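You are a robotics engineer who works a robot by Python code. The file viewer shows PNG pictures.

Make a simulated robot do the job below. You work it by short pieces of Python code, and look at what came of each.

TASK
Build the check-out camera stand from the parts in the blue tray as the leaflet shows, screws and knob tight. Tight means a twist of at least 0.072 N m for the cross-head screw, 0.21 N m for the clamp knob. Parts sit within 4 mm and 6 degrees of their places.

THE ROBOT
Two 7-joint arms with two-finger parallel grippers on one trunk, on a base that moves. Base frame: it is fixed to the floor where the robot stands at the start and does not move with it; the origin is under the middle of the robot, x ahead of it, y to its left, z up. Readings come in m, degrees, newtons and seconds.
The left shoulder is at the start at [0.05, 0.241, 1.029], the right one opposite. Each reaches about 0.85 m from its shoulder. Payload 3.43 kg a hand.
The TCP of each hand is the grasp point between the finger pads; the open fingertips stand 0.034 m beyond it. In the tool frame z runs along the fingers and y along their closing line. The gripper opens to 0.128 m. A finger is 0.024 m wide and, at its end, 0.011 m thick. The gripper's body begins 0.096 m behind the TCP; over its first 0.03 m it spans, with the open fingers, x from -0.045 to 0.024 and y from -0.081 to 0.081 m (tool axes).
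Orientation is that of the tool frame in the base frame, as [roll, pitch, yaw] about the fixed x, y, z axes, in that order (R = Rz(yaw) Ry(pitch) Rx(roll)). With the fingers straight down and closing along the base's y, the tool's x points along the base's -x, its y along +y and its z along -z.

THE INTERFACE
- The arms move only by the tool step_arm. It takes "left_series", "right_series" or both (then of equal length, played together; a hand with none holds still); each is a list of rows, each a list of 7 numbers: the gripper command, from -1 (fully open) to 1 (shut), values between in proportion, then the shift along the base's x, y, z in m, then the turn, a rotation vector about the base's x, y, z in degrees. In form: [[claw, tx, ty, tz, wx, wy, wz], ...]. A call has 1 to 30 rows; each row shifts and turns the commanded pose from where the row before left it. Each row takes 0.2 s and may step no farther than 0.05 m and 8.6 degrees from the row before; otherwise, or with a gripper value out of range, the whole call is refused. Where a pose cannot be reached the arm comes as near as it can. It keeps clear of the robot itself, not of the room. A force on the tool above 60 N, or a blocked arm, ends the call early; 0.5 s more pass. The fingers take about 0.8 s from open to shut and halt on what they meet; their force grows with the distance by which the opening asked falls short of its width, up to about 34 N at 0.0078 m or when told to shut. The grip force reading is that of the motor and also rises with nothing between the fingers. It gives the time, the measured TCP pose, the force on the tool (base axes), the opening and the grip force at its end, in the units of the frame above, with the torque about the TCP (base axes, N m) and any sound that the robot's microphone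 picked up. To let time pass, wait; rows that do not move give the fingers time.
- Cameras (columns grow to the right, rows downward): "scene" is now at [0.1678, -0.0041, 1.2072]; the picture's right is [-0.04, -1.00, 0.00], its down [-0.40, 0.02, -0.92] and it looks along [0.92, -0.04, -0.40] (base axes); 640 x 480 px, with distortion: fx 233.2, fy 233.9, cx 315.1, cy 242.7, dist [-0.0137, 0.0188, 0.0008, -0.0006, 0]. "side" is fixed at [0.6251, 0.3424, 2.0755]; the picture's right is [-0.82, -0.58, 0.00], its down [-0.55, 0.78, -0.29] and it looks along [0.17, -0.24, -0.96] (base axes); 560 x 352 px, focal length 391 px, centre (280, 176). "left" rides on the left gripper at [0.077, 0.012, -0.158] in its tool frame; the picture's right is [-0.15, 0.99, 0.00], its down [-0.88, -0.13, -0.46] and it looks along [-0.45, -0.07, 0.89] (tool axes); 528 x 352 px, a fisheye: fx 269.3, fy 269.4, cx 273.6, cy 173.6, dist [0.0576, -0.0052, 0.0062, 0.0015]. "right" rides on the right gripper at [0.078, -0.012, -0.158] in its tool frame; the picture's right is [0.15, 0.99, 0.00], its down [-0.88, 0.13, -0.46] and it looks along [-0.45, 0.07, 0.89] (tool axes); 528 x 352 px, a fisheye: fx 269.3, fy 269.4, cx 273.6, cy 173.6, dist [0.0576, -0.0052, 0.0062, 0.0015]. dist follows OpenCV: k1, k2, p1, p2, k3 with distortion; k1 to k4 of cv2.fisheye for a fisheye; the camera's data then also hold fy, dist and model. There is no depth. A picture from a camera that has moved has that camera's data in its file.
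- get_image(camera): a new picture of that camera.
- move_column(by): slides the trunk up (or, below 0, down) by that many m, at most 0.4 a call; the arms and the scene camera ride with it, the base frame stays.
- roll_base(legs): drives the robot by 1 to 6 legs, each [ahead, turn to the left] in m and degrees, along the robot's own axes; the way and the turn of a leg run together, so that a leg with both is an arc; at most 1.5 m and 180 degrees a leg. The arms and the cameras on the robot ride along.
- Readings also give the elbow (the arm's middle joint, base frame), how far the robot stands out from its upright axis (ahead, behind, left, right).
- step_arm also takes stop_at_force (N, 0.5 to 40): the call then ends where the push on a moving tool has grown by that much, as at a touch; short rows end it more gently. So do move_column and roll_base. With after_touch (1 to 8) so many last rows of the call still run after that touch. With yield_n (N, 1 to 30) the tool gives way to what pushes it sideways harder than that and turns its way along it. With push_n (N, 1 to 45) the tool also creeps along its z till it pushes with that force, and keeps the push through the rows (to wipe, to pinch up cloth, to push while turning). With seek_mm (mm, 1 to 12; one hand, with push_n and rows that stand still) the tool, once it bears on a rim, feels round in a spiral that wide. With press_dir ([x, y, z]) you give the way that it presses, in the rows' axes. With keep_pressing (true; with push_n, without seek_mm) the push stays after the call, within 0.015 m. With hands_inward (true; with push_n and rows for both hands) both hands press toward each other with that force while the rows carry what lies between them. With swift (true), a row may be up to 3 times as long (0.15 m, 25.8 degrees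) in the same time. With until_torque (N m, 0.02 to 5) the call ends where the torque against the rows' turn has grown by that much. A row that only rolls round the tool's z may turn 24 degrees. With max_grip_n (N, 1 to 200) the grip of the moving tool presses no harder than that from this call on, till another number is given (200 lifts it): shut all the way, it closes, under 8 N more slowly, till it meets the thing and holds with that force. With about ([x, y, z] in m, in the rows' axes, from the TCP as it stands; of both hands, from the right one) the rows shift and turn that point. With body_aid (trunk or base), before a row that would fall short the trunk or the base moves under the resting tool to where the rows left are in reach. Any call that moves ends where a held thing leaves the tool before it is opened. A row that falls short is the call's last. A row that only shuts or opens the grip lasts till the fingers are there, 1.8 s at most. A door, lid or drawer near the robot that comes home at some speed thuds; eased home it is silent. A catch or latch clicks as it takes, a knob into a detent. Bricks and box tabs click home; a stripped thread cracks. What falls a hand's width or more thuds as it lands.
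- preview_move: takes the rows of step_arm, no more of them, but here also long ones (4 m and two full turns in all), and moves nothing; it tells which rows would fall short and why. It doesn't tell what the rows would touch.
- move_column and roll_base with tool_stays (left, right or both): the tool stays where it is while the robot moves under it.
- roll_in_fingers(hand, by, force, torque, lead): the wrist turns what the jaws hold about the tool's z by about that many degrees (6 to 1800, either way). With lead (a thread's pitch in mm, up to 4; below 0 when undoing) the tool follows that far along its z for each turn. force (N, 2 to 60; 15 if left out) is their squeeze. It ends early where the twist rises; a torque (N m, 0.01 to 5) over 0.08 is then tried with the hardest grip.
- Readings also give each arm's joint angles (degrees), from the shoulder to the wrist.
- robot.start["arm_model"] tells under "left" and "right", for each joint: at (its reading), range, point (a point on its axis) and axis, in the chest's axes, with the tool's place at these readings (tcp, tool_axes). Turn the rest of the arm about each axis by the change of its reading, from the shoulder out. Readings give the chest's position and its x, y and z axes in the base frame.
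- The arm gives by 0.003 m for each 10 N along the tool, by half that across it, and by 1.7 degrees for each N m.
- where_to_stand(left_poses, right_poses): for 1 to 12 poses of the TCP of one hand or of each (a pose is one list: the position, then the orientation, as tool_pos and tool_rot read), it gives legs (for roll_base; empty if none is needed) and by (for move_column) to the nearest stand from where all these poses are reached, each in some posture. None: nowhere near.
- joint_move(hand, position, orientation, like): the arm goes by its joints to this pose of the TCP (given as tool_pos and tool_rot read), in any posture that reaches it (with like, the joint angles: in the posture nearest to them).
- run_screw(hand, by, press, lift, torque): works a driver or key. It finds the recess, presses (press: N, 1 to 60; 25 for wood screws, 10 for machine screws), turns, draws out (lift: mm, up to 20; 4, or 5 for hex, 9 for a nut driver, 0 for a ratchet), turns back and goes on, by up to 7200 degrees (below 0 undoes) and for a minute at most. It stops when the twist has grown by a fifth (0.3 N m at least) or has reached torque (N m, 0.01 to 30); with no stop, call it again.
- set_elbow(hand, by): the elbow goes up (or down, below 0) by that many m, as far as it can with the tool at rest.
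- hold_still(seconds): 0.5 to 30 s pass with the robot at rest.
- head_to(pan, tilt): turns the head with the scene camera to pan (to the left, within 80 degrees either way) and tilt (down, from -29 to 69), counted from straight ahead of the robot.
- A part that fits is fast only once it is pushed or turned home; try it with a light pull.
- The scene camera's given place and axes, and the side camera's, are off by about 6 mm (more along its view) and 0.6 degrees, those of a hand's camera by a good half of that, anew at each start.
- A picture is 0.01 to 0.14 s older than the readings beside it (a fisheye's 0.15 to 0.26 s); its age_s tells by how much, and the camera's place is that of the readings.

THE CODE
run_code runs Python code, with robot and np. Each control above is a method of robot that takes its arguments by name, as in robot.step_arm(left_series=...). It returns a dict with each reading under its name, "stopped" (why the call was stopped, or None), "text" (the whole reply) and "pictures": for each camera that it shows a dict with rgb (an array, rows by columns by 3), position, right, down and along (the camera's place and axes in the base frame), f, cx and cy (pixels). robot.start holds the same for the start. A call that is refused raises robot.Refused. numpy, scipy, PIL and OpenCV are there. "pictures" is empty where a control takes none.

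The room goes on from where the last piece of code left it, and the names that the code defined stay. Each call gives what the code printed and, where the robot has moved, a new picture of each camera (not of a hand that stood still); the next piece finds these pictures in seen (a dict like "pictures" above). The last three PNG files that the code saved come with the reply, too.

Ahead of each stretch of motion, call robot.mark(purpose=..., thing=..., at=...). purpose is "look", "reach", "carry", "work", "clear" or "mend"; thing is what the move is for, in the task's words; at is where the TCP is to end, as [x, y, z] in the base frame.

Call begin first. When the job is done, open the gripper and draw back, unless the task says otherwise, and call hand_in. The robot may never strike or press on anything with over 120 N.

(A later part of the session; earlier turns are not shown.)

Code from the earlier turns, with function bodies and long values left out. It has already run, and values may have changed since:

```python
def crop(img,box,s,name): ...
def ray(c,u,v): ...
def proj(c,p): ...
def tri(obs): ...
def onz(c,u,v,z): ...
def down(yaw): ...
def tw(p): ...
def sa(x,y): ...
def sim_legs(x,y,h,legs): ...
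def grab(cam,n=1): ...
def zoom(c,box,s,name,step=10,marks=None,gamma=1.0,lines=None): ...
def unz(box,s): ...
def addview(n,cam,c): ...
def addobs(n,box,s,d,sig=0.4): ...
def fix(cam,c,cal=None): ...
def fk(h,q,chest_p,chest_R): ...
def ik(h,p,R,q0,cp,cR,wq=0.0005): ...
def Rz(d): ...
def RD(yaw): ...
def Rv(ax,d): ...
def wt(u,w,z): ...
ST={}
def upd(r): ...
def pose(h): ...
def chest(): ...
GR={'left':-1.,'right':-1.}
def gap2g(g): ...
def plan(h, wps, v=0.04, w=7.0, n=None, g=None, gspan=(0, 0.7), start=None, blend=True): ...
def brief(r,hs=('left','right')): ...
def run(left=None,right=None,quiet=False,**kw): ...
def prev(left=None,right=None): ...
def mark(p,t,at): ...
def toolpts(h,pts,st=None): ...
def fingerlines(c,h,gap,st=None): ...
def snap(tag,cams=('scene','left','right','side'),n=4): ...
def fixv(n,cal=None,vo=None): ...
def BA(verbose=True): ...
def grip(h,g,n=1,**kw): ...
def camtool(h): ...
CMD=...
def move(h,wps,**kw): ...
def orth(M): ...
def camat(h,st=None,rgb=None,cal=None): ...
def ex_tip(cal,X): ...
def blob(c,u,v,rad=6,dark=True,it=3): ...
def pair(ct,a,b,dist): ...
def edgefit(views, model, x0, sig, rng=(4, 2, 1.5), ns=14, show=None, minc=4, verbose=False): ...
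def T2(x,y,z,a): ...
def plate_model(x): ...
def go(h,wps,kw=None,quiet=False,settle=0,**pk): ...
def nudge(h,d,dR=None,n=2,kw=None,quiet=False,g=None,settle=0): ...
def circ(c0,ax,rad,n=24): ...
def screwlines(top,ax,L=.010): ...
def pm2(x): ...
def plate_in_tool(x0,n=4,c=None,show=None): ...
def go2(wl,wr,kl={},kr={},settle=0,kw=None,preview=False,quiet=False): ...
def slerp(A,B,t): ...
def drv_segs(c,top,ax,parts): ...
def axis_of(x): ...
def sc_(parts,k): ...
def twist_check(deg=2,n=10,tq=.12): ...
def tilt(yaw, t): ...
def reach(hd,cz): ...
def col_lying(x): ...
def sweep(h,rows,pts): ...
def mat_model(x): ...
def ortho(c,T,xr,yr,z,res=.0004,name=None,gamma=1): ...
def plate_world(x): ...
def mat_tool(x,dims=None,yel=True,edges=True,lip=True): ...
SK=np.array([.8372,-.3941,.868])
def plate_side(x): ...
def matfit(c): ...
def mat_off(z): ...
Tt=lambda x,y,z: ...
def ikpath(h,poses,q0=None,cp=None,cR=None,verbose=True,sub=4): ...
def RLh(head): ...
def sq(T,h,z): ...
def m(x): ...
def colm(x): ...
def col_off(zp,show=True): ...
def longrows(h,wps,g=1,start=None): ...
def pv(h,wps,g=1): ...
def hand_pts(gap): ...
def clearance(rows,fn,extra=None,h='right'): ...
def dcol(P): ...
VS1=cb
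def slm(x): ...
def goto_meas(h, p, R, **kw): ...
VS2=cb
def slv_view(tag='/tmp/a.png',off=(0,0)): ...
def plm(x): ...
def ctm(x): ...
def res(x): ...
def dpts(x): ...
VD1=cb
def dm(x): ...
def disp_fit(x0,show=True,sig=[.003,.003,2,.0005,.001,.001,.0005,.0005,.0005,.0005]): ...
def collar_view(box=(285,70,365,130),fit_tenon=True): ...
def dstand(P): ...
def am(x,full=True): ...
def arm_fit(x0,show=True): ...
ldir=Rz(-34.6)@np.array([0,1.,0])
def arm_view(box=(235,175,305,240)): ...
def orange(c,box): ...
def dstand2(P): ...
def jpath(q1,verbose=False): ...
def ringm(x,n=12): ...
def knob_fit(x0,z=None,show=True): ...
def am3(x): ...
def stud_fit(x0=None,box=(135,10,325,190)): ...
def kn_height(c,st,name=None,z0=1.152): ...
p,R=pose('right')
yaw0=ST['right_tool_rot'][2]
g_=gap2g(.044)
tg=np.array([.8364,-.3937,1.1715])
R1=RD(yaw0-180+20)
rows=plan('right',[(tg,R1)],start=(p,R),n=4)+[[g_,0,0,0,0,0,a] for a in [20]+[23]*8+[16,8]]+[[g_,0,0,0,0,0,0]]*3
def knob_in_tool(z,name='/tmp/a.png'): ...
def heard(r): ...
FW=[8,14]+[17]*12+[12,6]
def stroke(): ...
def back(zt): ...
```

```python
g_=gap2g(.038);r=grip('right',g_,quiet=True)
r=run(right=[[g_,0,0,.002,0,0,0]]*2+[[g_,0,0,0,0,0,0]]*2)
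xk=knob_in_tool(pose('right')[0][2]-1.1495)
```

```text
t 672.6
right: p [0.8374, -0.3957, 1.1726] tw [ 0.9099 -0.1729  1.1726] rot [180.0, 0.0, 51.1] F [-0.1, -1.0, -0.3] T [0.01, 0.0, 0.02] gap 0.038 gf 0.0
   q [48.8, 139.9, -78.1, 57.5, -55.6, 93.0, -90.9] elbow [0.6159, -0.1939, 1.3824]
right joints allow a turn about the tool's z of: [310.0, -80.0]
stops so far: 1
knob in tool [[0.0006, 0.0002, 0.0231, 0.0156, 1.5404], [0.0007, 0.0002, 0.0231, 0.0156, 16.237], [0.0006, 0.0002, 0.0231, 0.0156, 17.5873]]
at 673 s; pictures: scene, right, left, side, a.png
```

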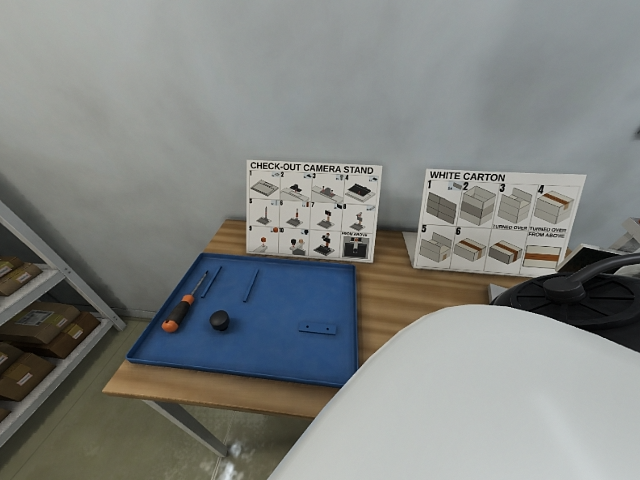

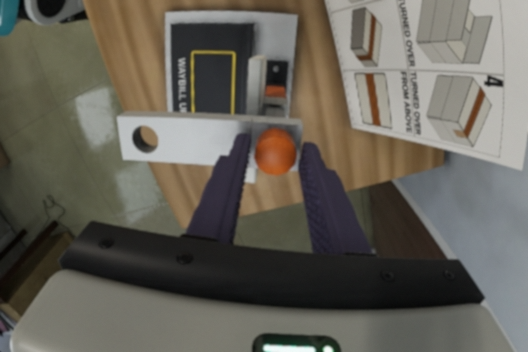

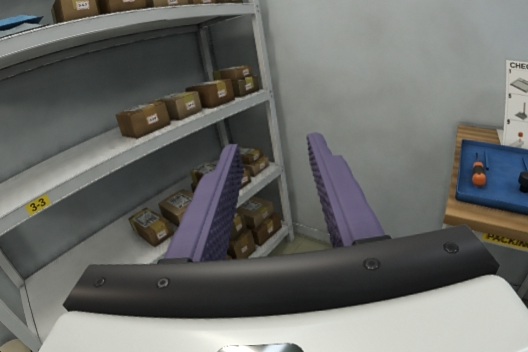

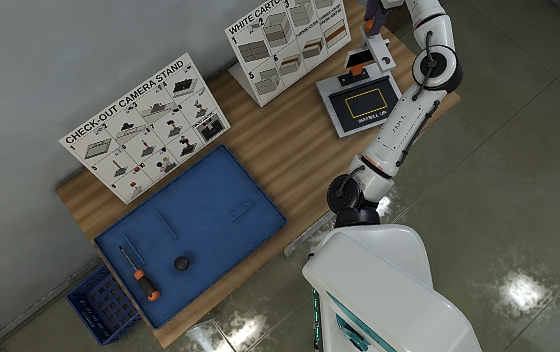

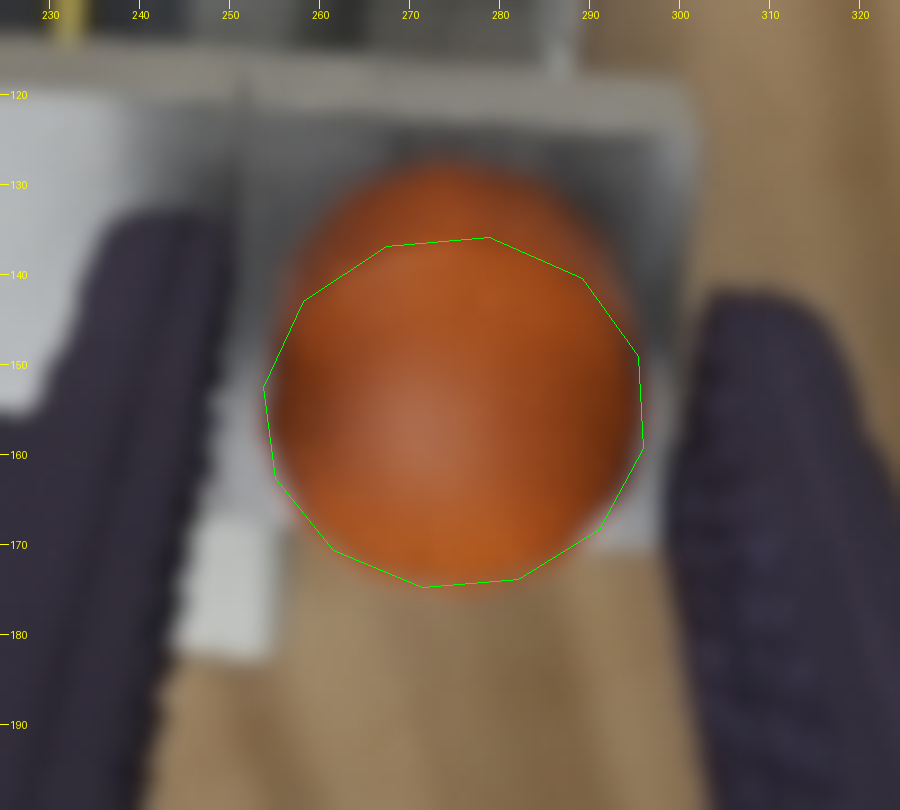

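```python
r=grip('right',1,max_grip_n=200,quiet=True);y0=r['right_tool_rot'][2];print(r['right_wrist_torque'],r['right_wrist_force'])
r=run(right=[[1,0,0,-0.00001,0,0,-4]]*30,until_torque=0.25)
print('turned',(y0-r['right_tool_rot'][2])%360)
```

```text
[0.0, 0.01, 0.01] [0.4, 0.4, 0.0]
t 675.9
right: p [0.8371, -0.3947, 1.1746] tw [ 0.9094 -0.172   1.1746] rot [-179.9, 0.0, 30.0] F [0.7, 0.6, 0.0] T [0.0, 0.0, -0.13] gap 0.0302 gf 34.1
   q [46.6, 140.4, -80.0, 57.8, -52.3, 91.5, -70.8] elbow [0.6228, -0.1877, 1.3899]
right joints allow a turn about the tool's z of: [290.0, -100.0]
stops so far: 1
stopped in row 6 (right hand): the torque grew by the amount asked; the commanded pose is now the measured one
turned 21.1
at 676 s; pictures: scene, right, side
```

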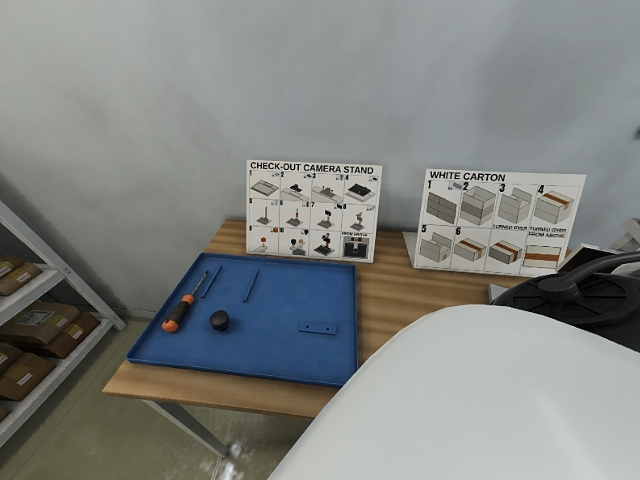

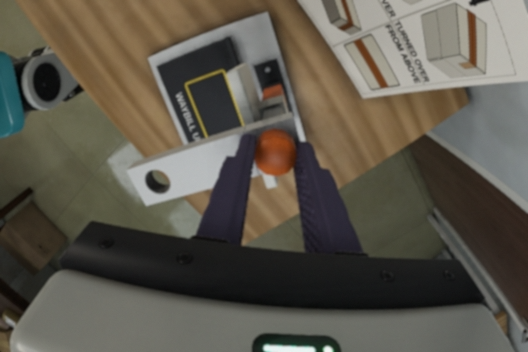

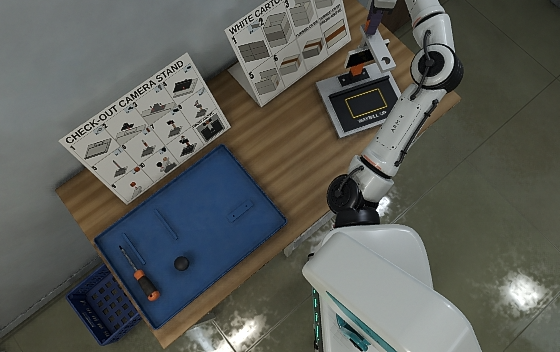

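```python
c3=grab('side',8);zoom(c3,(305,5,435,150),8,'/tmp/c.png',gamma=0.7)
c=grab('right',10);cb=camat('right',st=pose('right'),rgb=c['rgb'])
def plm2(x):
    T=T2(x[0],x[1],.868,x[2]);return [(T(.028,.13,0),T(.028,.02,0)),(T(.028,.13,0),T(-.192,.13,0)),(T(-.192,.13,0),T(-.192,-.03,0))]
xpl=edgefit([cb],plm2,[SK[0],SK[1],-34.55],[.004,.004,3],rng=(5,3,1.5));print('plate',xpl)
def mod(x):
    R_=Rz(x[3]);o=np.array(x[:3]);T=lambda a,b,c_=0:o+R_@np.array([a,b,c_]);hw=.0199;e1=.134
    S=[(T(.01,-hw),T(e1,-hw)),(T(.06,hw),T(e1,hw)),(T(e1,-hw),T(e1,hw))]
    cc=[T(.109+.0122*np.cos(a),.0122*np.sin(a)) for a in np.linspace(0,2*np.pi,9)];S+=[(cc[k],cc[k+1]) for k in range(8)]
    return S
xm=edgefit([cb],mod,[.8372,-.3947,1.132,143],[.001,.001,.001,5],rng=(7,3,1.5),ns=10);print('part',xm)
zoom(cb,(115,0,335,220),5,'/tmp/a.png',lines=[proj(cb,np.linspace(a,b,6)) for a,b in plm2(xpl)+mod(xm)])
```

```text
plate [  0.8373  -0.3941 -34.8037]
part [  0.8389  -0.3955   1.1353 144.7353]
at 676 s; pictures: c.png, a.png
```

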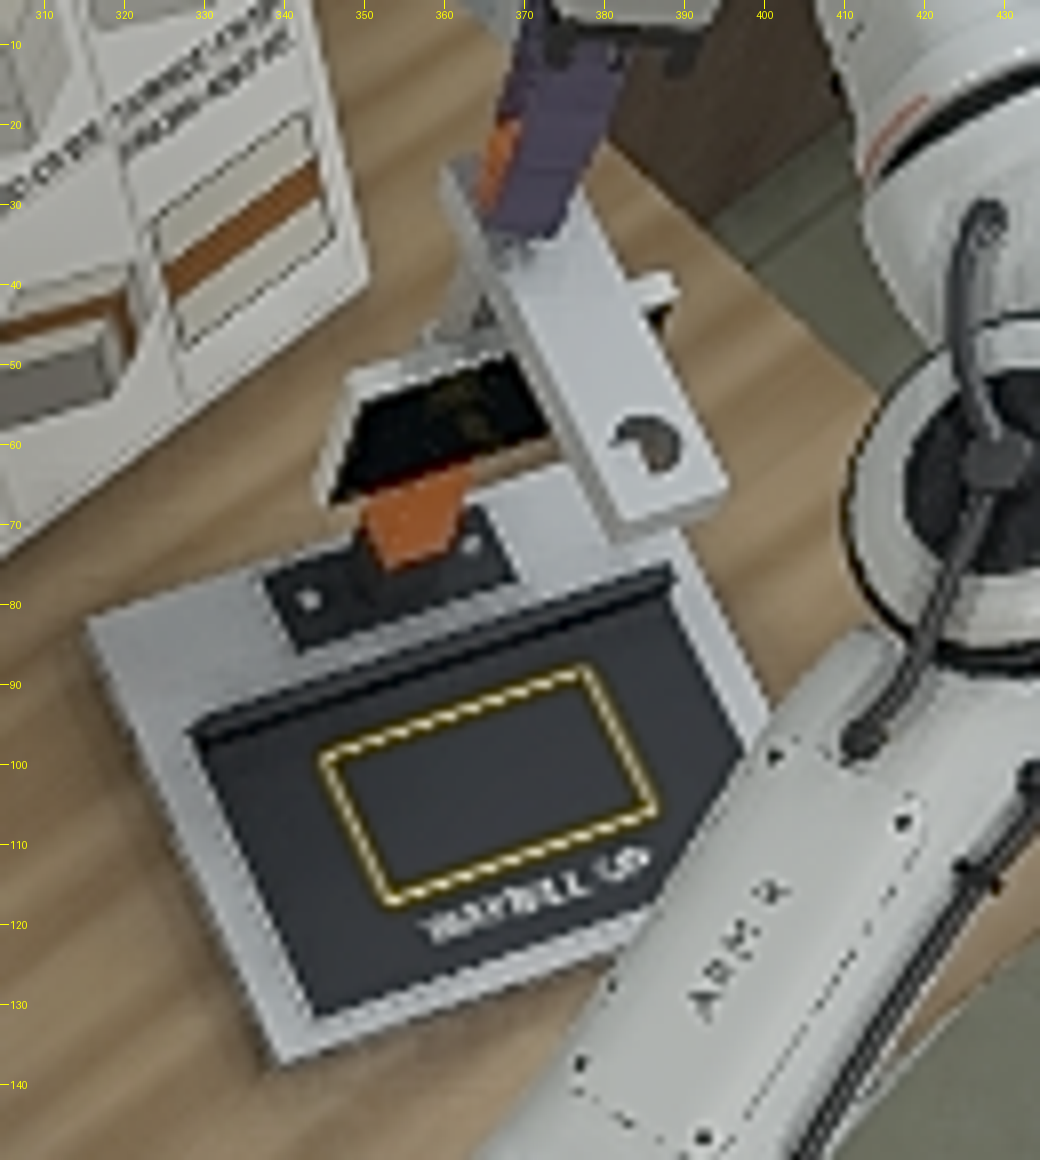

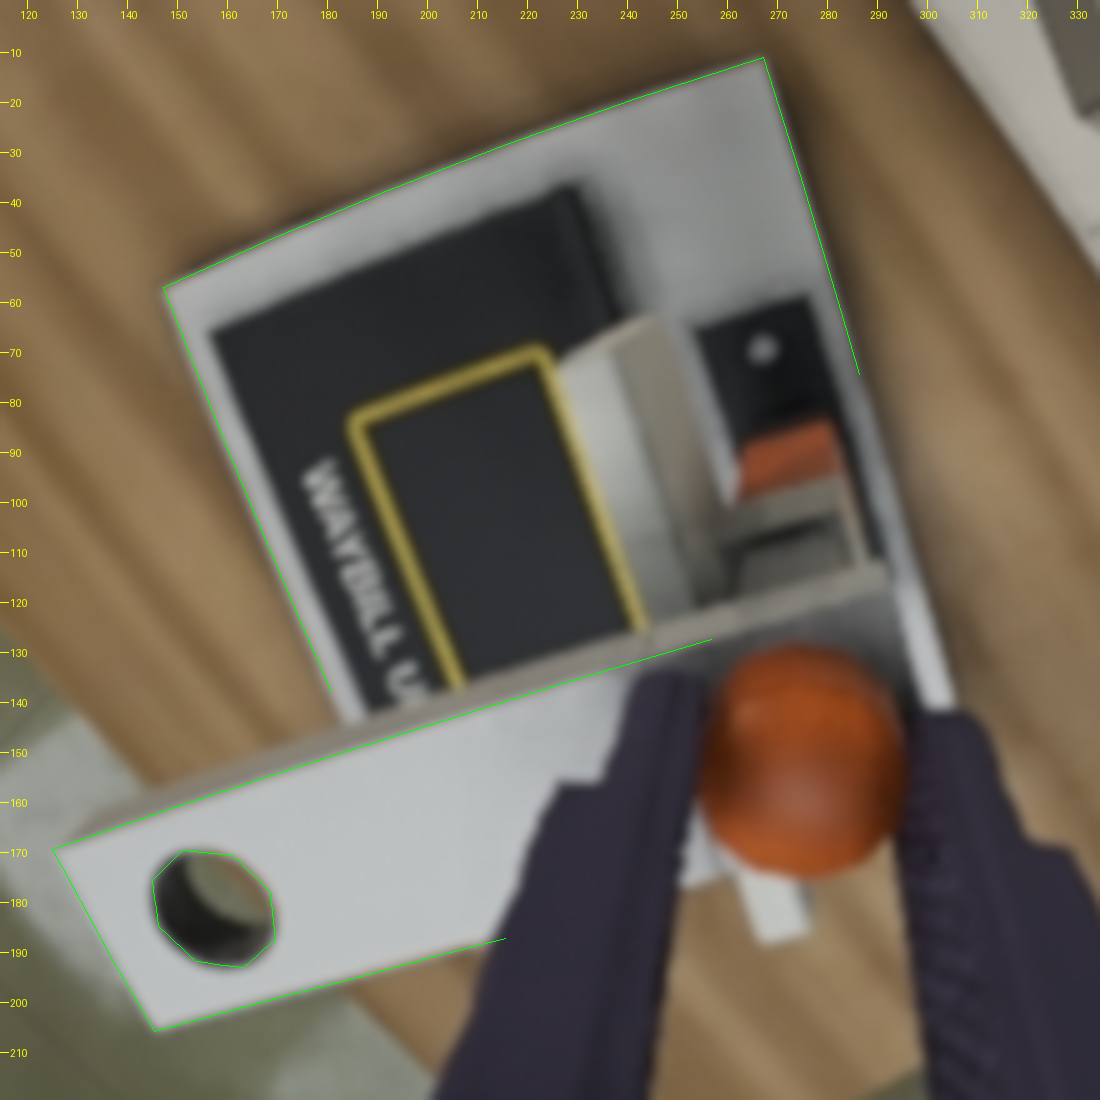

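```python
y0=ST['right_tool_rot'][2];tot=0;Tz=0
for i in range(14):
    a=1.5 if Tz<0.2 else 1.0
    r=run(right=[[1,0,0,0,0,0,-a/2]]*2+[[1,0,0,0,0,0,0]],quiet=True);tot+=a;Tz=r['right_wrist_torque'][2]
    print(tot,round(y0-r['right_tool_rot'][2],1),r['right_wrist_torque'],r['right_wrist_force'],r['right_tool_pos'][2],heard(r))
    if Tz>=0.30 or heard(r): break
```

```text
1.5 1.0 [-0.03, 0.0, 0.02] [-0.5, 0.8, -1.5] 1.176 ['heard: pop']
at 677 s; pictures: scene, left, side
```

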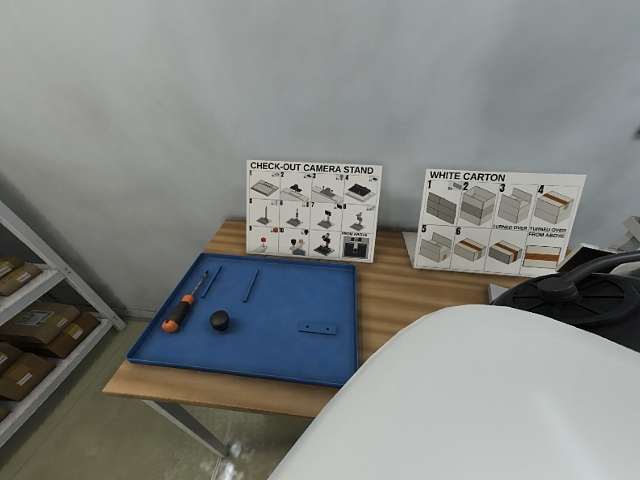

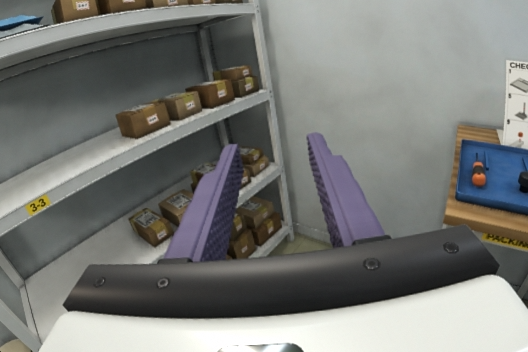

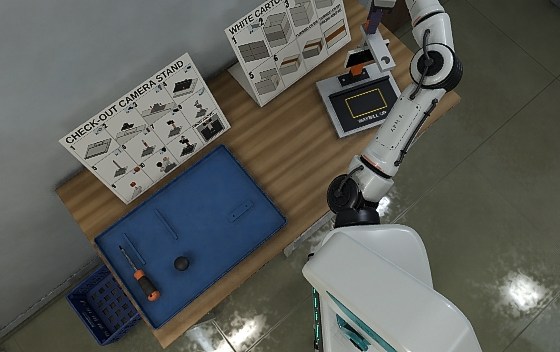

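```python
mark('mend','column',[.8371,-.3947,1.172])
r=run(right=[[1,0,0,0,0,0,0]]*8,push_n=12)
```

```text
t 678.4
right: p [0.8373, -0.3945, 1.1735] tw [ 0.9095 -0.1717  1.1735] rot [179.9, -0.1, 28.7] F [2.9, -0.4, 14.3] T [0.05, 0.07, 0.05] gap 0.0302 gf 34.1
   q [46.6, 140.4, -80.2, 57.9, -52.1, 91.1, -69.7] elbow [0.6194, -0.1892, 1.3887]
right joints allow a turn about the tool's z of: [280.0, -110.0]
heard: snap
stops so far: 1
at 678 s; pictures: scene, left, side
```

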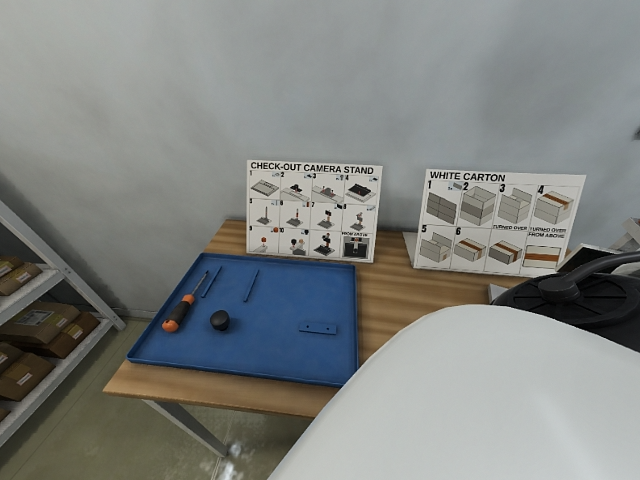

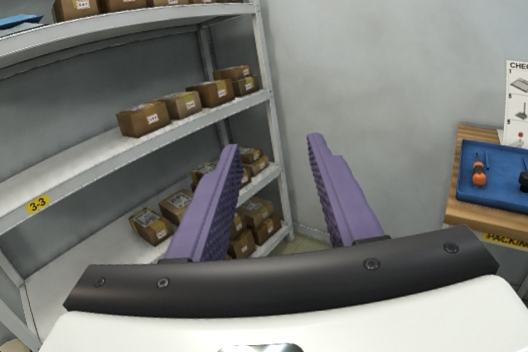

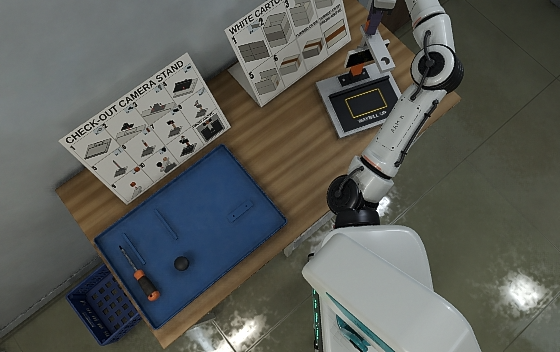

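```python
mark('work','clamp knob',[.8371,-.3947,1.1735])
y0=ST['right_tool_rot'][2];tot=0;Tz=0
for i in range(12):
    a=2.0 if Tz<0.15 else 1.2
    r=run(right=[[1,0,0,0,0,0,-a/2]]*2+[[1,0,0,0,0,0,0]],push_n=6,quiet=True);tot+=a;Tz=r['right_wrist_torque'][2]
    print(round(tot,1),round(y0-r['right_tool_rot'][2],1),r['right_wrist_torque'],r['right_wrist_force'],r['right_tool_pos'][2],heard(r))
    if Tz>=0.30 or heard(r): break
```

```text
2.0 1.3 [-0.04, -0.09, 0.28] [1.1, -0.9, 4.2] 1.1735 []
3.2 2.2 [0.02, -0.08, 0.3] [1.2, -2.0, 6.5] 1.1735 []
at 680 s; pictures: scene, left, side
```

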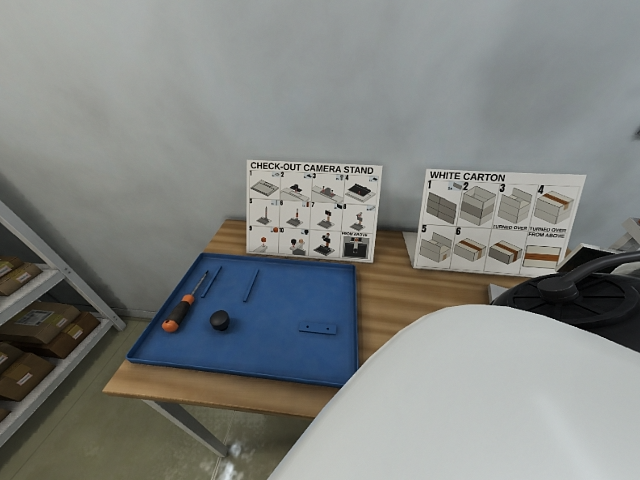

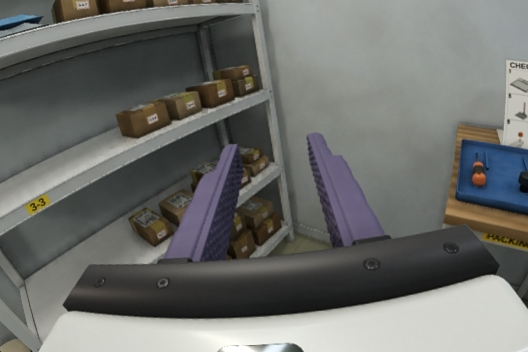

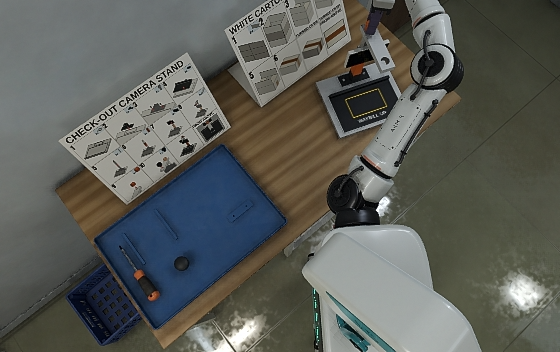

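```python
r=run(right=[[1,0,0,0,0,0,-1.0]]*2+[[1,0,0,0,0,0,0]]*2,push_n=6)
c=grab('right',10);cb=camat('right',st=pose('right'),rgb=c['rgb'])
print('plate',edgefit([cb],plm2,[SK[0],SK[1],-34.55],[.004,.004,3],rng=(5,3,1.5)))
print('part',edgefit([cb],mod,[.8372,-.3947,1.133,144.7],[.001,.001,.001,5],rng=(4,3,1.5),ns=10))
cl=grab('left',8);c2=grab('scene',8)
zoom(c2,(195,295,245,345),14,'/tmp/a.png',gamma=.5)
zoom(VD1,(325,110,390,175),11,'/tmp/b.png',gamma=.5)
zoom(VS2,(108,160,178,230),10,'/tmp/c.png',gamma=.5)
```

```text
t 681.1
right: p [0.8377, -0.3944, 1.1734] tw [ 0.9099 -0.1715  1.1734] rot [179.7, 0.0, 24.6] F [-0.2, -0.5, 5.8] T [0.01, -0.1, 0.26] gap 0.0302 gf 34.0
   q [45.9, 140.6, -80.5, 58.3, -51.5, 90.6, -65.4] elbow [0.6215, -0.1835, 1.3906]
right joints allow a turn about the tool's z of: [280.0, -110.0]
stops so far: 1
plate [  0.8386  -0.3946 -34.8068]
part [  0.8394  -0.3957   1.1341 143.3938]
at 681 s; pictures: scene, side, a.png, b.png, c.png
```

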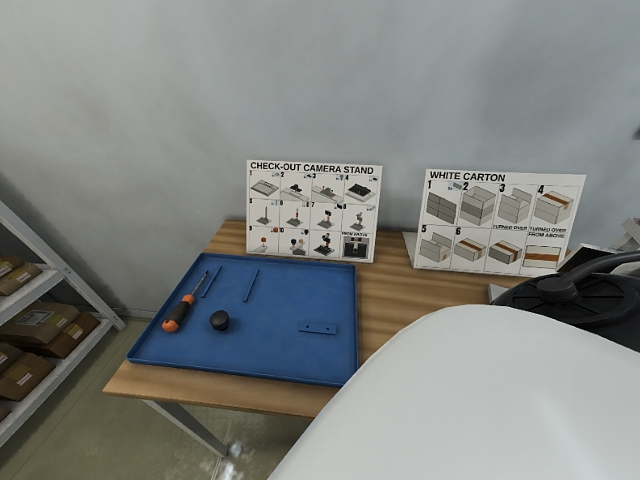

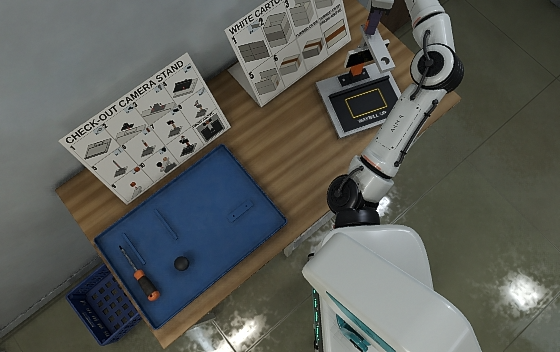

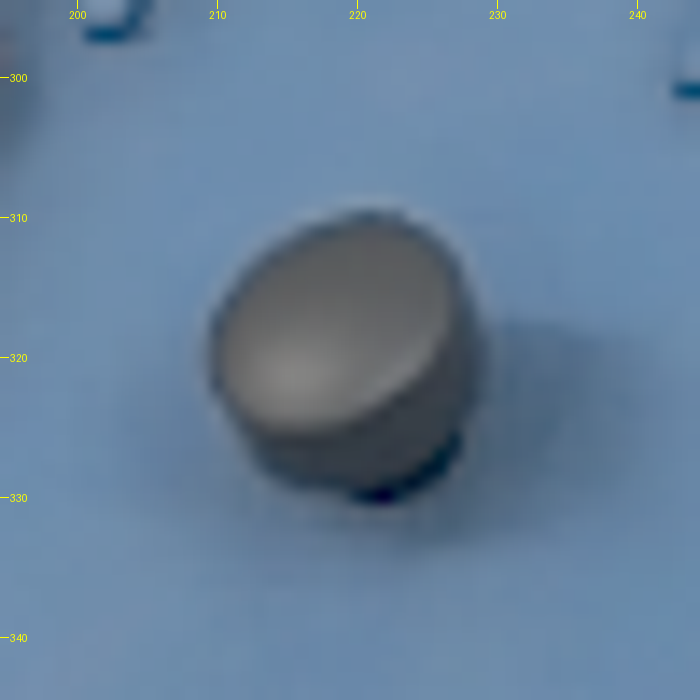

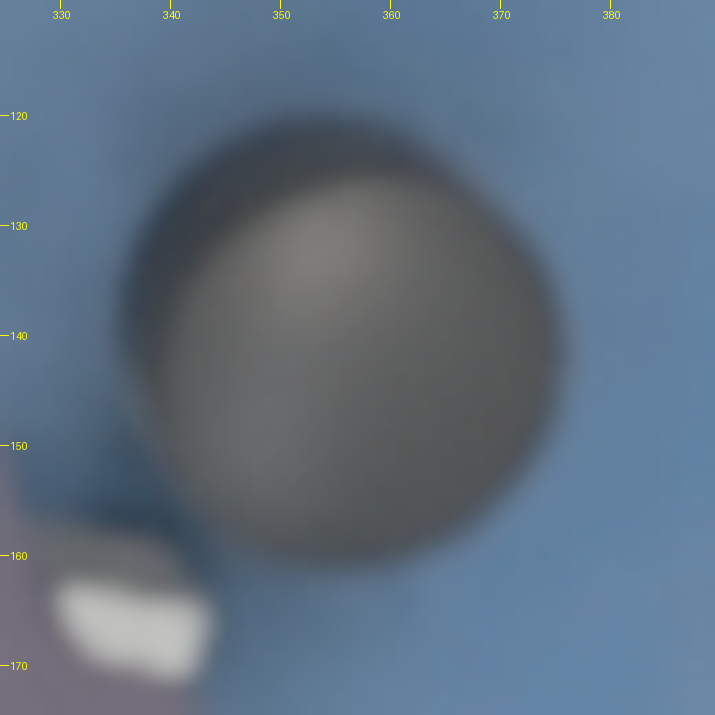

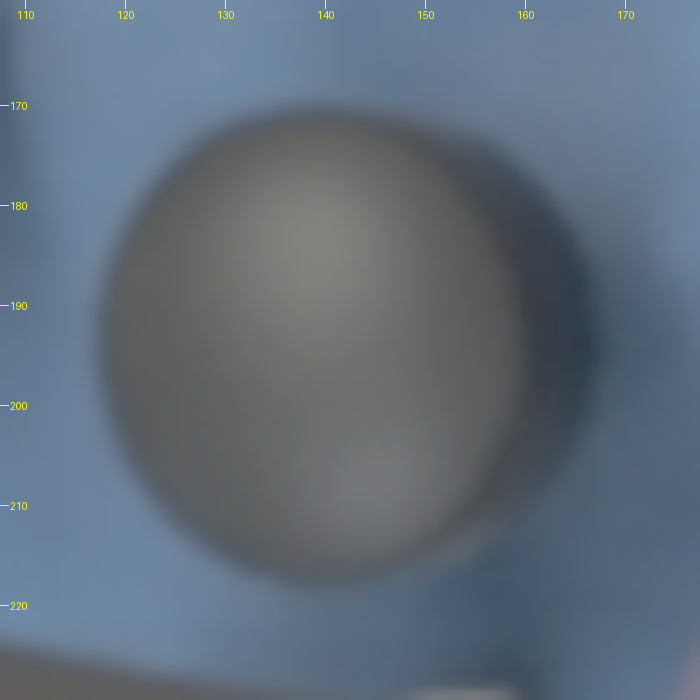

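```python
mark('clear','clamp knob',pose('right')[0]+[0,0,.03])
g_=gap2g(.05);r=grip('right',g_)
p,R=pose('right');CMD['right']=(p,RD(ST['right_tool_rot'][2]-180))
r=go('right',[(p+[0,0,.028],RD(-150))],n=3,settle=3)
c=grab('right',12);cb=camat('right',st=pose('right'),rgb=c['rgb'])
xpl=edgefit([cb],plm2,[SK[0],SK[1],-34.55],[.004,.004,3],rng=(5,3,1.5));print('plate',xpl)
xm=edgefit([cb],mod,[.8378,-.3947,1.133,144.4],[.002,.002,.001,5],rng=(4,3,1.5),ns=10);print('part',xm)
zoom(cb,(115,0,335,220),5,'/tmp/a.png',lines=[proj(cb,np.linspace(a,b,6)) for a,b in plm2(xpl)+mod(xm)])
```

```text
t 683.0
right: p [0.8371, -0.3941, 1.1777] tw [ 0.9092 -0.1714  1.1777] rot [179.9, 0.0, 24.1] F [0.3, 0.9, -0.1] T [-0.02, 0.02, 0.0] gap 0.0503 gf 0.1
   q [45.5, 140.8, -80.1, 57.9, -51.3, 91.1, -65.1] elbow [0.6233, -0.1864, 1.3939]
right joints allow a turn about the tool's z of: [280.0, -110.0]
stops so far: 1
t 684.9
right: p [0.8366, -0.3913, 1.1977] tw [ 0.908  -0.1688  1.1977] rot [-179.9, -0.2, 29.9] F [-0.2, 0.2, 0.3] T [0.02, -0.01, 0.0] gap 0.0503 gf 0.1
   q [44.3, 140.5, -77.5, 54.8, -51.3, 94.6, -71.7] elbow [0.6254, -0.1824, 1.3973]
right joints allow a turn about the tool's z of: [280.0, -100.0]
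stops so far: 1
plate [  0.8363  -0.3925 -34.6558]
part [  0.8383  -0.394    1.1344 143.5495]
at 685 s; pictures: scene, right, left, side, a.png
```

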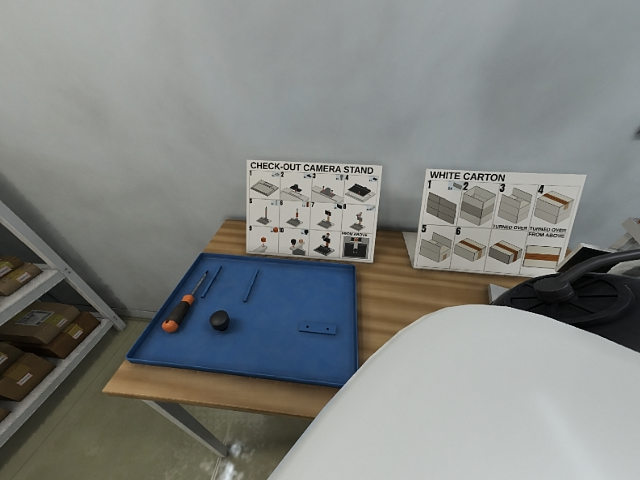

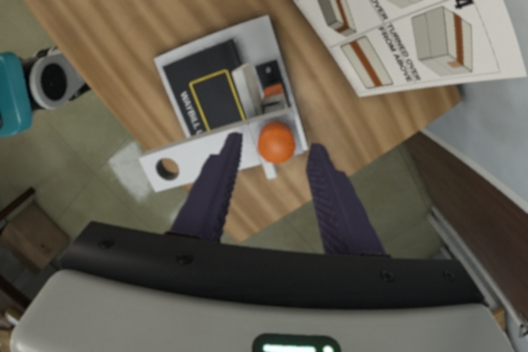

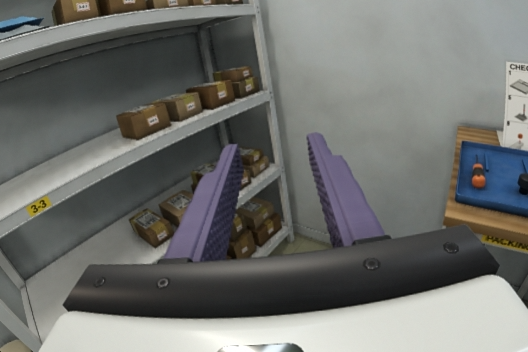

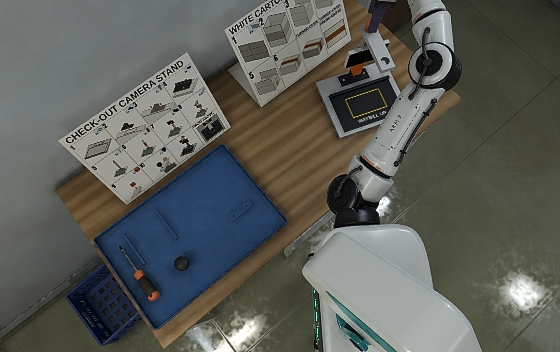

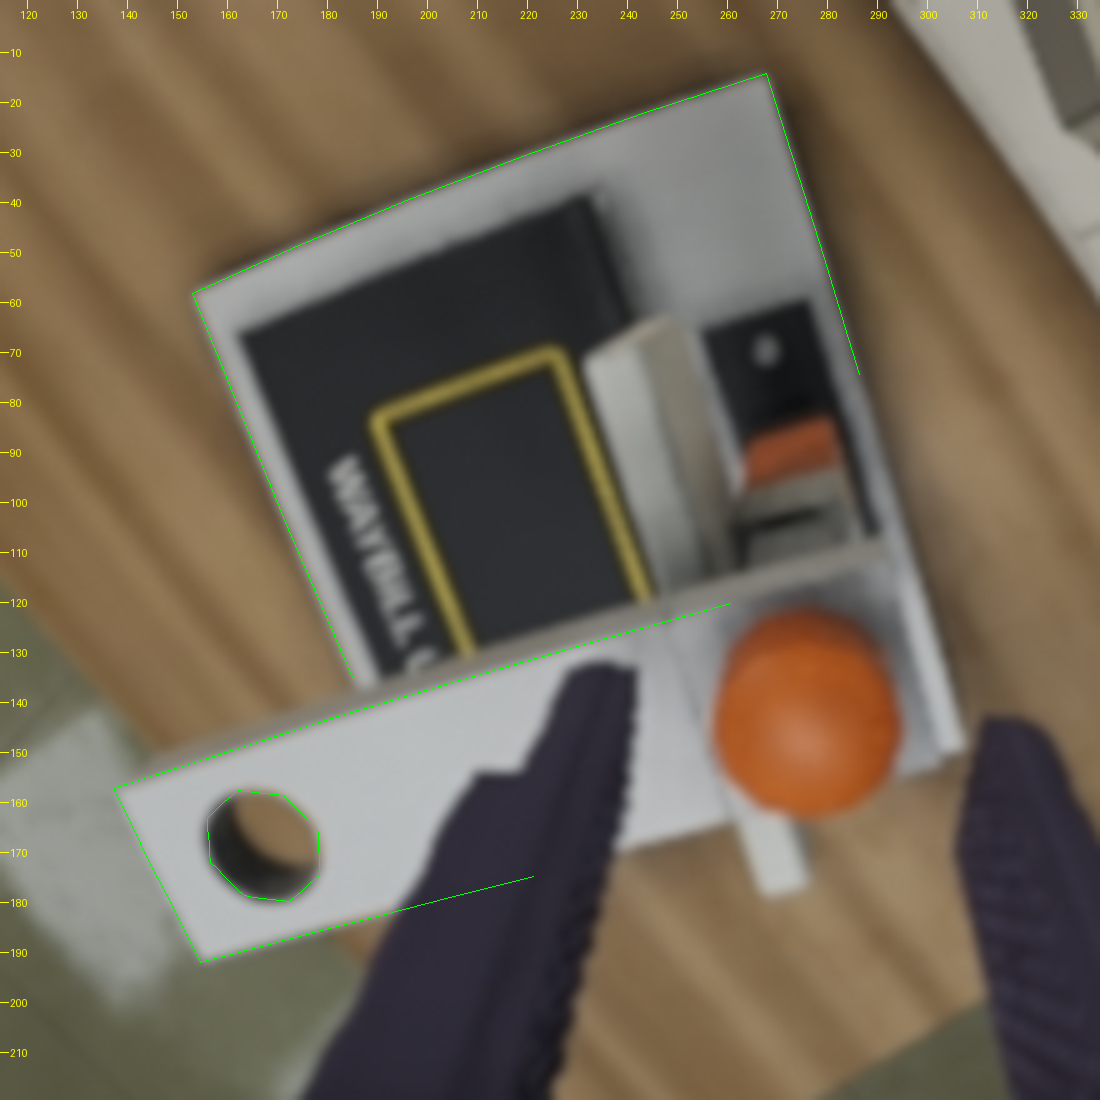

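```python
DM=wt(.7765,.656,0)
def cring(cx,cy,z,r_,a0=0,a1=360,n=12):
    cc=[np.array([cx+r_*np.cos(a),cy+r_*np.sin(a),z]) for a in np.radians(np.linspace(a0,a1,n+1))];return [(cc[k],cc[k+1]) for k in range(n)]
views=[VD1,VS2,VS1]
def domem(x):
    out={}
    for i,v in enumerate(views):
        a=np.degrees(np.arctan2(v['position'][1]-x[1],v['position'][0]-x[0]))
        out[i]=cring(x[0],x[1],x[2],x[3],n=16)+cring(x[0],x[1],x[4],x[3],a-60,a+60,6)
    return out
xdm=edgefit(views,domem,[DM[0],DM[1],.895,.0205,.875],[.003,.003,.006,.002,.006],rng=(4,2,1.5),ns=4,minc=2,show={0:((325,110,390,175),11,'/tmp/a.png',.5),1:((108,160,178,230),10,'/tmp/b.png',.5)},verbose=True);print(xdm)
cl=fix('left',grab('left',8));print(proj(cl,np.array([xdm[0],xdm[1],.88])))
```

```text
n 230 med px 0.3264780931171952
[0.9173 0.4405 0.8948 0.0205 0.8734]
[524.8575 181.0504]
at 685 s; pictures: a.png, b.png
```

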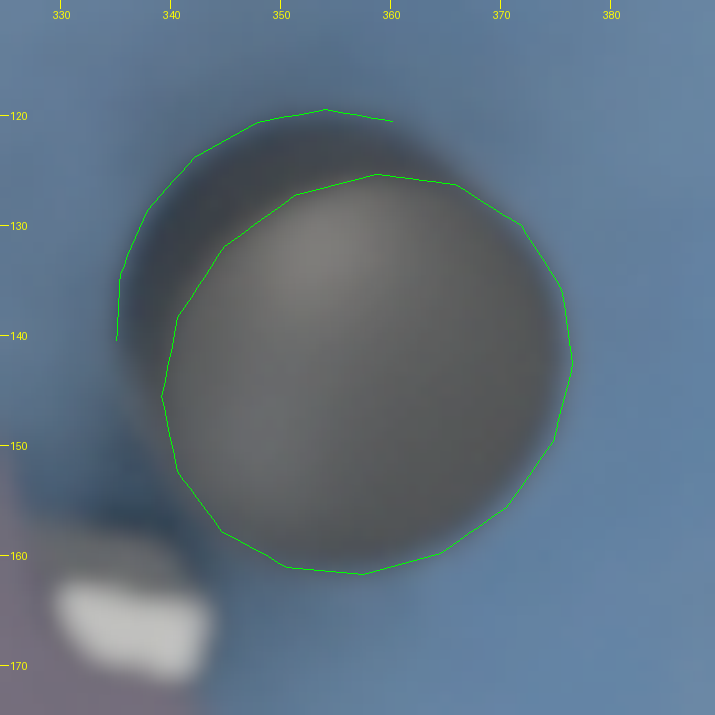

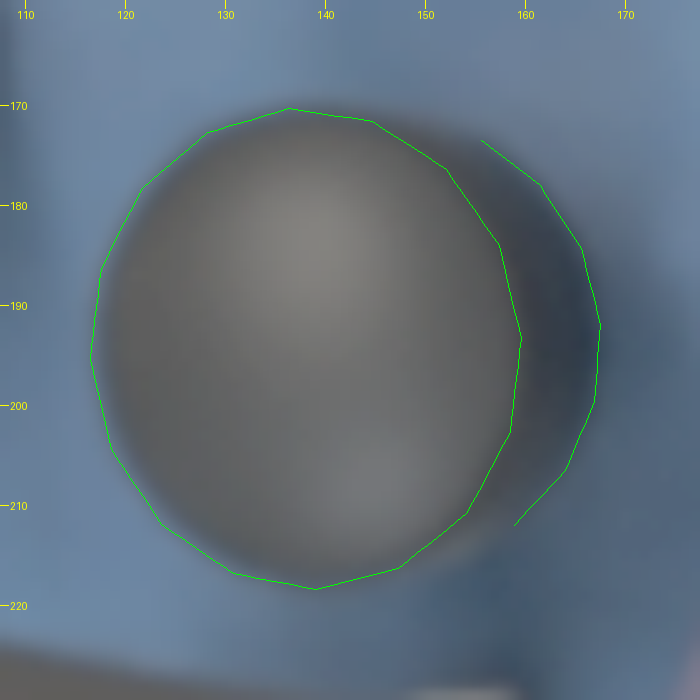

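```python
DM=np.array([xdm[0],xdm[1],0]);RO_=np.array([.8378,-.3942,0])+0.109*np.array([np.cos(np.radians(143.5)),np.sin(np.radians(143.5)),0]);print(RO_)
p,R=CMD['right'];RDm=RD(-130)
opts={'A':[(p+0.09*ldir,R),(np.array([0.95,-0.12,1.08]),R),(np.array([0.98,0.15,1.0]),RD(-140))],
      'B':[(p+0.09*ldir,R),(np.array([0.93,-0.20,1.02]),R),(np.array([0.98,0.05,0.98]),RD(-140))],
      'C':[(p+0.09*ldir,R),(np.array([0.90,-0.15,1.05]),R),(np.array([0.90,0.10,0.98]),RD(-140))]}
for k,w in opts.items():
    WP=w+[(DM+[0,0,.965],RDm),(DM+[0,0,.912],RDm)]
    print(k);pv('right',WP);ikpath('right',[(str(i),)+w_ for i,w_ in enumerate(WP)])
```

```text
[ 0.7502 -0.3294  0.    ]
A
every row is in reach
0 [ 38. 143. -69.  68. -48.  91. -58.] err 0.0000 0.0 margin 4 (J2) elbow tw [ 0.65 -0.    1.42]
1 [ 27. 139. -59. 106. -50.  64. -21.] err 0.0000 0.0 margin 8 (J2) elbow tw [0.69 0.03 1.44]
2 [-23. 137.  -7. 113. -53.  47.  13.] err 0.0000 0.0 margin 10 (J2) elbow tw [0.81 0.19 1.43]
3 [-66. 147.  53.  98. -72.  58.  43.] err 0.0250 7.3 margin 0 (J1) elbow tw [0.85 0.34 1.33]
4 [-66. 147.  44. 101. -74.  46.  44.] err 0.0406 10.1 margin 0 (J1) elbow tw [0.85 0.34 1.33]
B
every row is in reach
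0 [ 38. 143. -69.  68. -48.  91. -58.] err 0.0000 0.0 margin 4 (J2) elbow tw [ 0.65 -0.    1.42]
1 [ 37. 135. -77. 100. -56.  59. -31.] err 0.0000 0.0 margin 12 (J2) elbow tw [ 0.69 -0.    1.4 ]
2 [  9. 113. -30. 114. -75.  63.  11.] err 0.0000 0.0 margin 30 (J4) elbow tw [0.81 0.06 1.35]
3 [-66. 147.  53.  98. -72.  58.  43.] err 0.0250 7.3 margin 0 (J1) elbow tw [0.85 0.34 1.33]
4 [-66. 147.  44. 101. -74.  46.  44.] err 0.0406 10.1 margin 0 (J1) elbow tw [0.85 0.34 1.33]
C
every row is in reach
0 [ 38. 143. -69.  68. -48.  91. -58.] err 0.0000 0.0 margin 4 (J2) elbow tw [ 0.65 -0.    1.42]
1 [ 35. 144. -71. 113. -55.  59. -25.] err 0.0000 0.0 margin 3 (J2) elbow tw [0.66 0.01 1.43]
2 [ -4. 129. -23. 132. -72.  46.  26.] err 0.0000 0.0 margin 12 (J4) elbow tw [0.79 0.11 1.42]
3 [-66. 147.  53.  98. -72.  58.  43.] err 0.0250 7.3 margin 0 (J1) elbow tw [0.85 0.34 1.33]
4 [-66. 147.  44. 101. -74.  46.  44.] err 0.0406 10.1 margin 0 (J1) elbow tw [0.85 0.34 1.33]
at 685 s; pictures: scene, side
```

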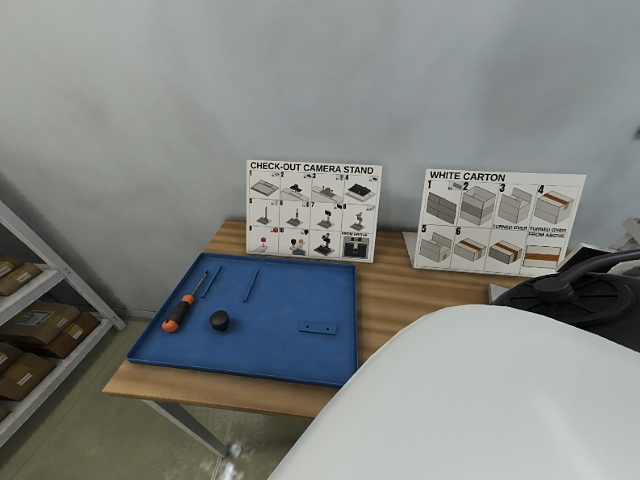

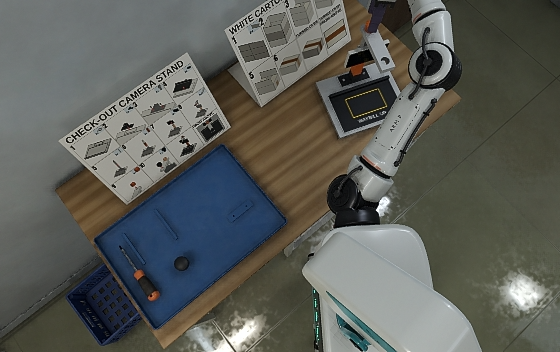

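```python
w1=opts['A']+[(DM+[0,0,.965],RDm)]
for Rd,Rd2 in((RD(-130),RD(-124.6)),(RD(-150),RD(-170)),(RD(-110),RD(-40))):
    WP=opts['A']+[(DM+[0,0,.965],Rd),(DM+[0,0,.912],Rd),(DM+[0,0,.97],Rd),(np.array([0.97,0.15,1.03]),Rd),(np.array([0.92,-0.10,1.10]),Rd2),(RO_+0.10*ldir+[0,0,1.20],Rd2),(RO_+[0,0,1.20],Rd2),(RO_+[0,0,1.171],Rd2),(RO_+[0,0,1.21],Rd2)]
    pv('right',WP)
rows=move('right',w1,n=26,g=gap2g(.062));print(clearance(rows,dstand2)[:10]);prev(right=rows)
```

```text
right hand would fall short: row 10, 11, 12 (row 10: joint 2, 6 at its end (1 is at the shoulder); short by 0.103 m and 0.0 degrees; another posture of the arm reaches the last pose; with body_aid the robot looks for a place from which the rows are in reach)
right hand would fall short: row 10, 11, 12 (row 10: joint 2, 6 at its end (1 is at the shoulder); short by 0.103 m and 0.0 degrees; another posture of the arm reaches the last pose; with body_aid the robot looks for a place from which the rows are in reach)
right hand would fall short: row 10, 11, 12 (row 10: joint 2, 6 at its end (1 is at the shoulder); short by 0.098 m and 0.0 degrees; another posture of the arm reaches the last pose; with body_aid the robot looks for a place from which the rows are in reach)
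[0.032, 0.03, 0.033, 0.044, 0.063, 0.086, 0.096, 0.121, 0.155, 0.18]
26 rows: right hand would fall short: row 23, 24, 25, 26 (row 23: joint 1, 2 at its end (1 is at the shoulder); short by 0.016 m and 1.0 degrees; another posture of the arm reaches the last pose; with body_aid the robot looks for a place from which the rows are in reach)
at 685 s; pictures: scene, side
```

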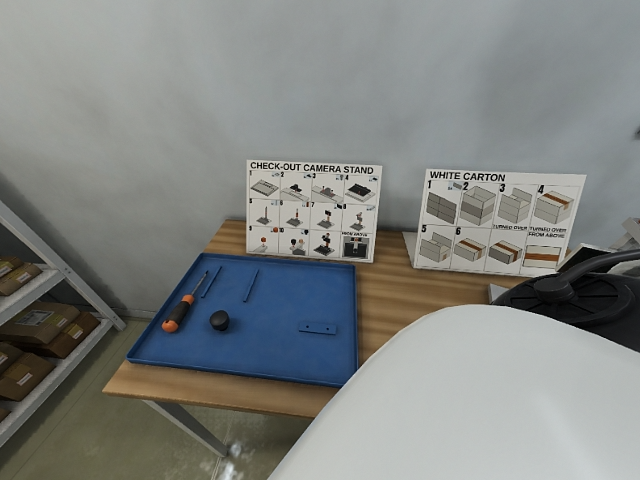

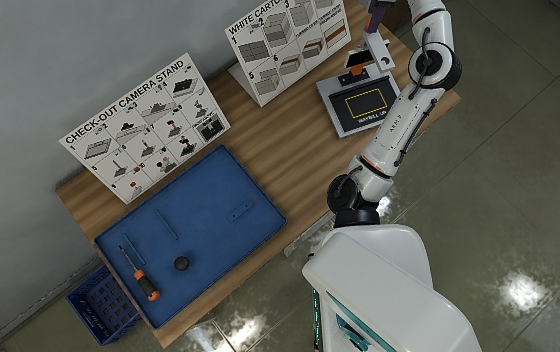

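```python
p,R=CMD['right'];good=[]
cands={}
for nm,mids in {'B':opts['B'],'C':opts['C'],
   'D':[(p+0.09*ldir,R),(np.array([0.93,-0.22,0.99]),R),(np.array([0.97,-0.05,0.95]),RD(-140)),(np.array([0.96,0.2,0.96]),RD(-135))],
   'E':[(p+0.09*ldir,R),(np.array([0.99,-0.15,1.05]),R),(np.array([1.03,0.10,1.0]),RD(-140))],
   'F':[(p+0.09*ldir,R),(np.array([0.88,-0.18,0.98]),R),(np.array([0.88,0.05,0.95]),RD(-140))]}.items():
    for n_ in(26,30):
        w=mids+[(DM+[0,0,.965],RDm)];rows=move('right',w,n=n_,g=gap2g(.062))
        t_=robot.preview_move(right_series=rows)['text'];print(nm,n_,round(np.linalg.norm(np.array(rows)[:,1:4],axis=1).max(),3),min(clearance(rows,dstand2)[4:]),t_[:150]);cands[nm]=w
```

```text
B 26 0.047 0.056 right hand would fall short: row 23, 24, 25, 26 (row 23: joint 1, 2 at its end (1 is at the shoulder); short by 0.014 m and 0.0 degrees; another postu
B 30 0.04 0.049 right hand would fall short: row 27, 28, 29, 30 (row 27: joint 1, 2 at its end (1 is at the shoulder); short by 0.026 m and 1.0 degrees; another postu
C 26 0.044 0.057 every row is in reach
C 30 0.038 0.048 every row is in reach
D 26 0.048 0.054 every row is in reach
D 30 0.042 0.049 every row is in reach
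E 26 0.046 0.064 right hand would fall short: row 23, 24, 25, 26 (row 23: joint 1, 2 at its end (1 is at the shoulder); short by 0.016 m and 0.0 degrees; another postu
E 30 0.04 0.051 right hand would fall short: row 26, 27, 28, 29, 30 (row 26: joint 1, 2 at its end (1 is at the shoulder); short by 0.005 m and 0.0 degrees; another p
F 26 0.047 0.047 every row is in reach
F 30 0.041 0.046 every row is in reach
at 685 s; pictures: scene, side
```

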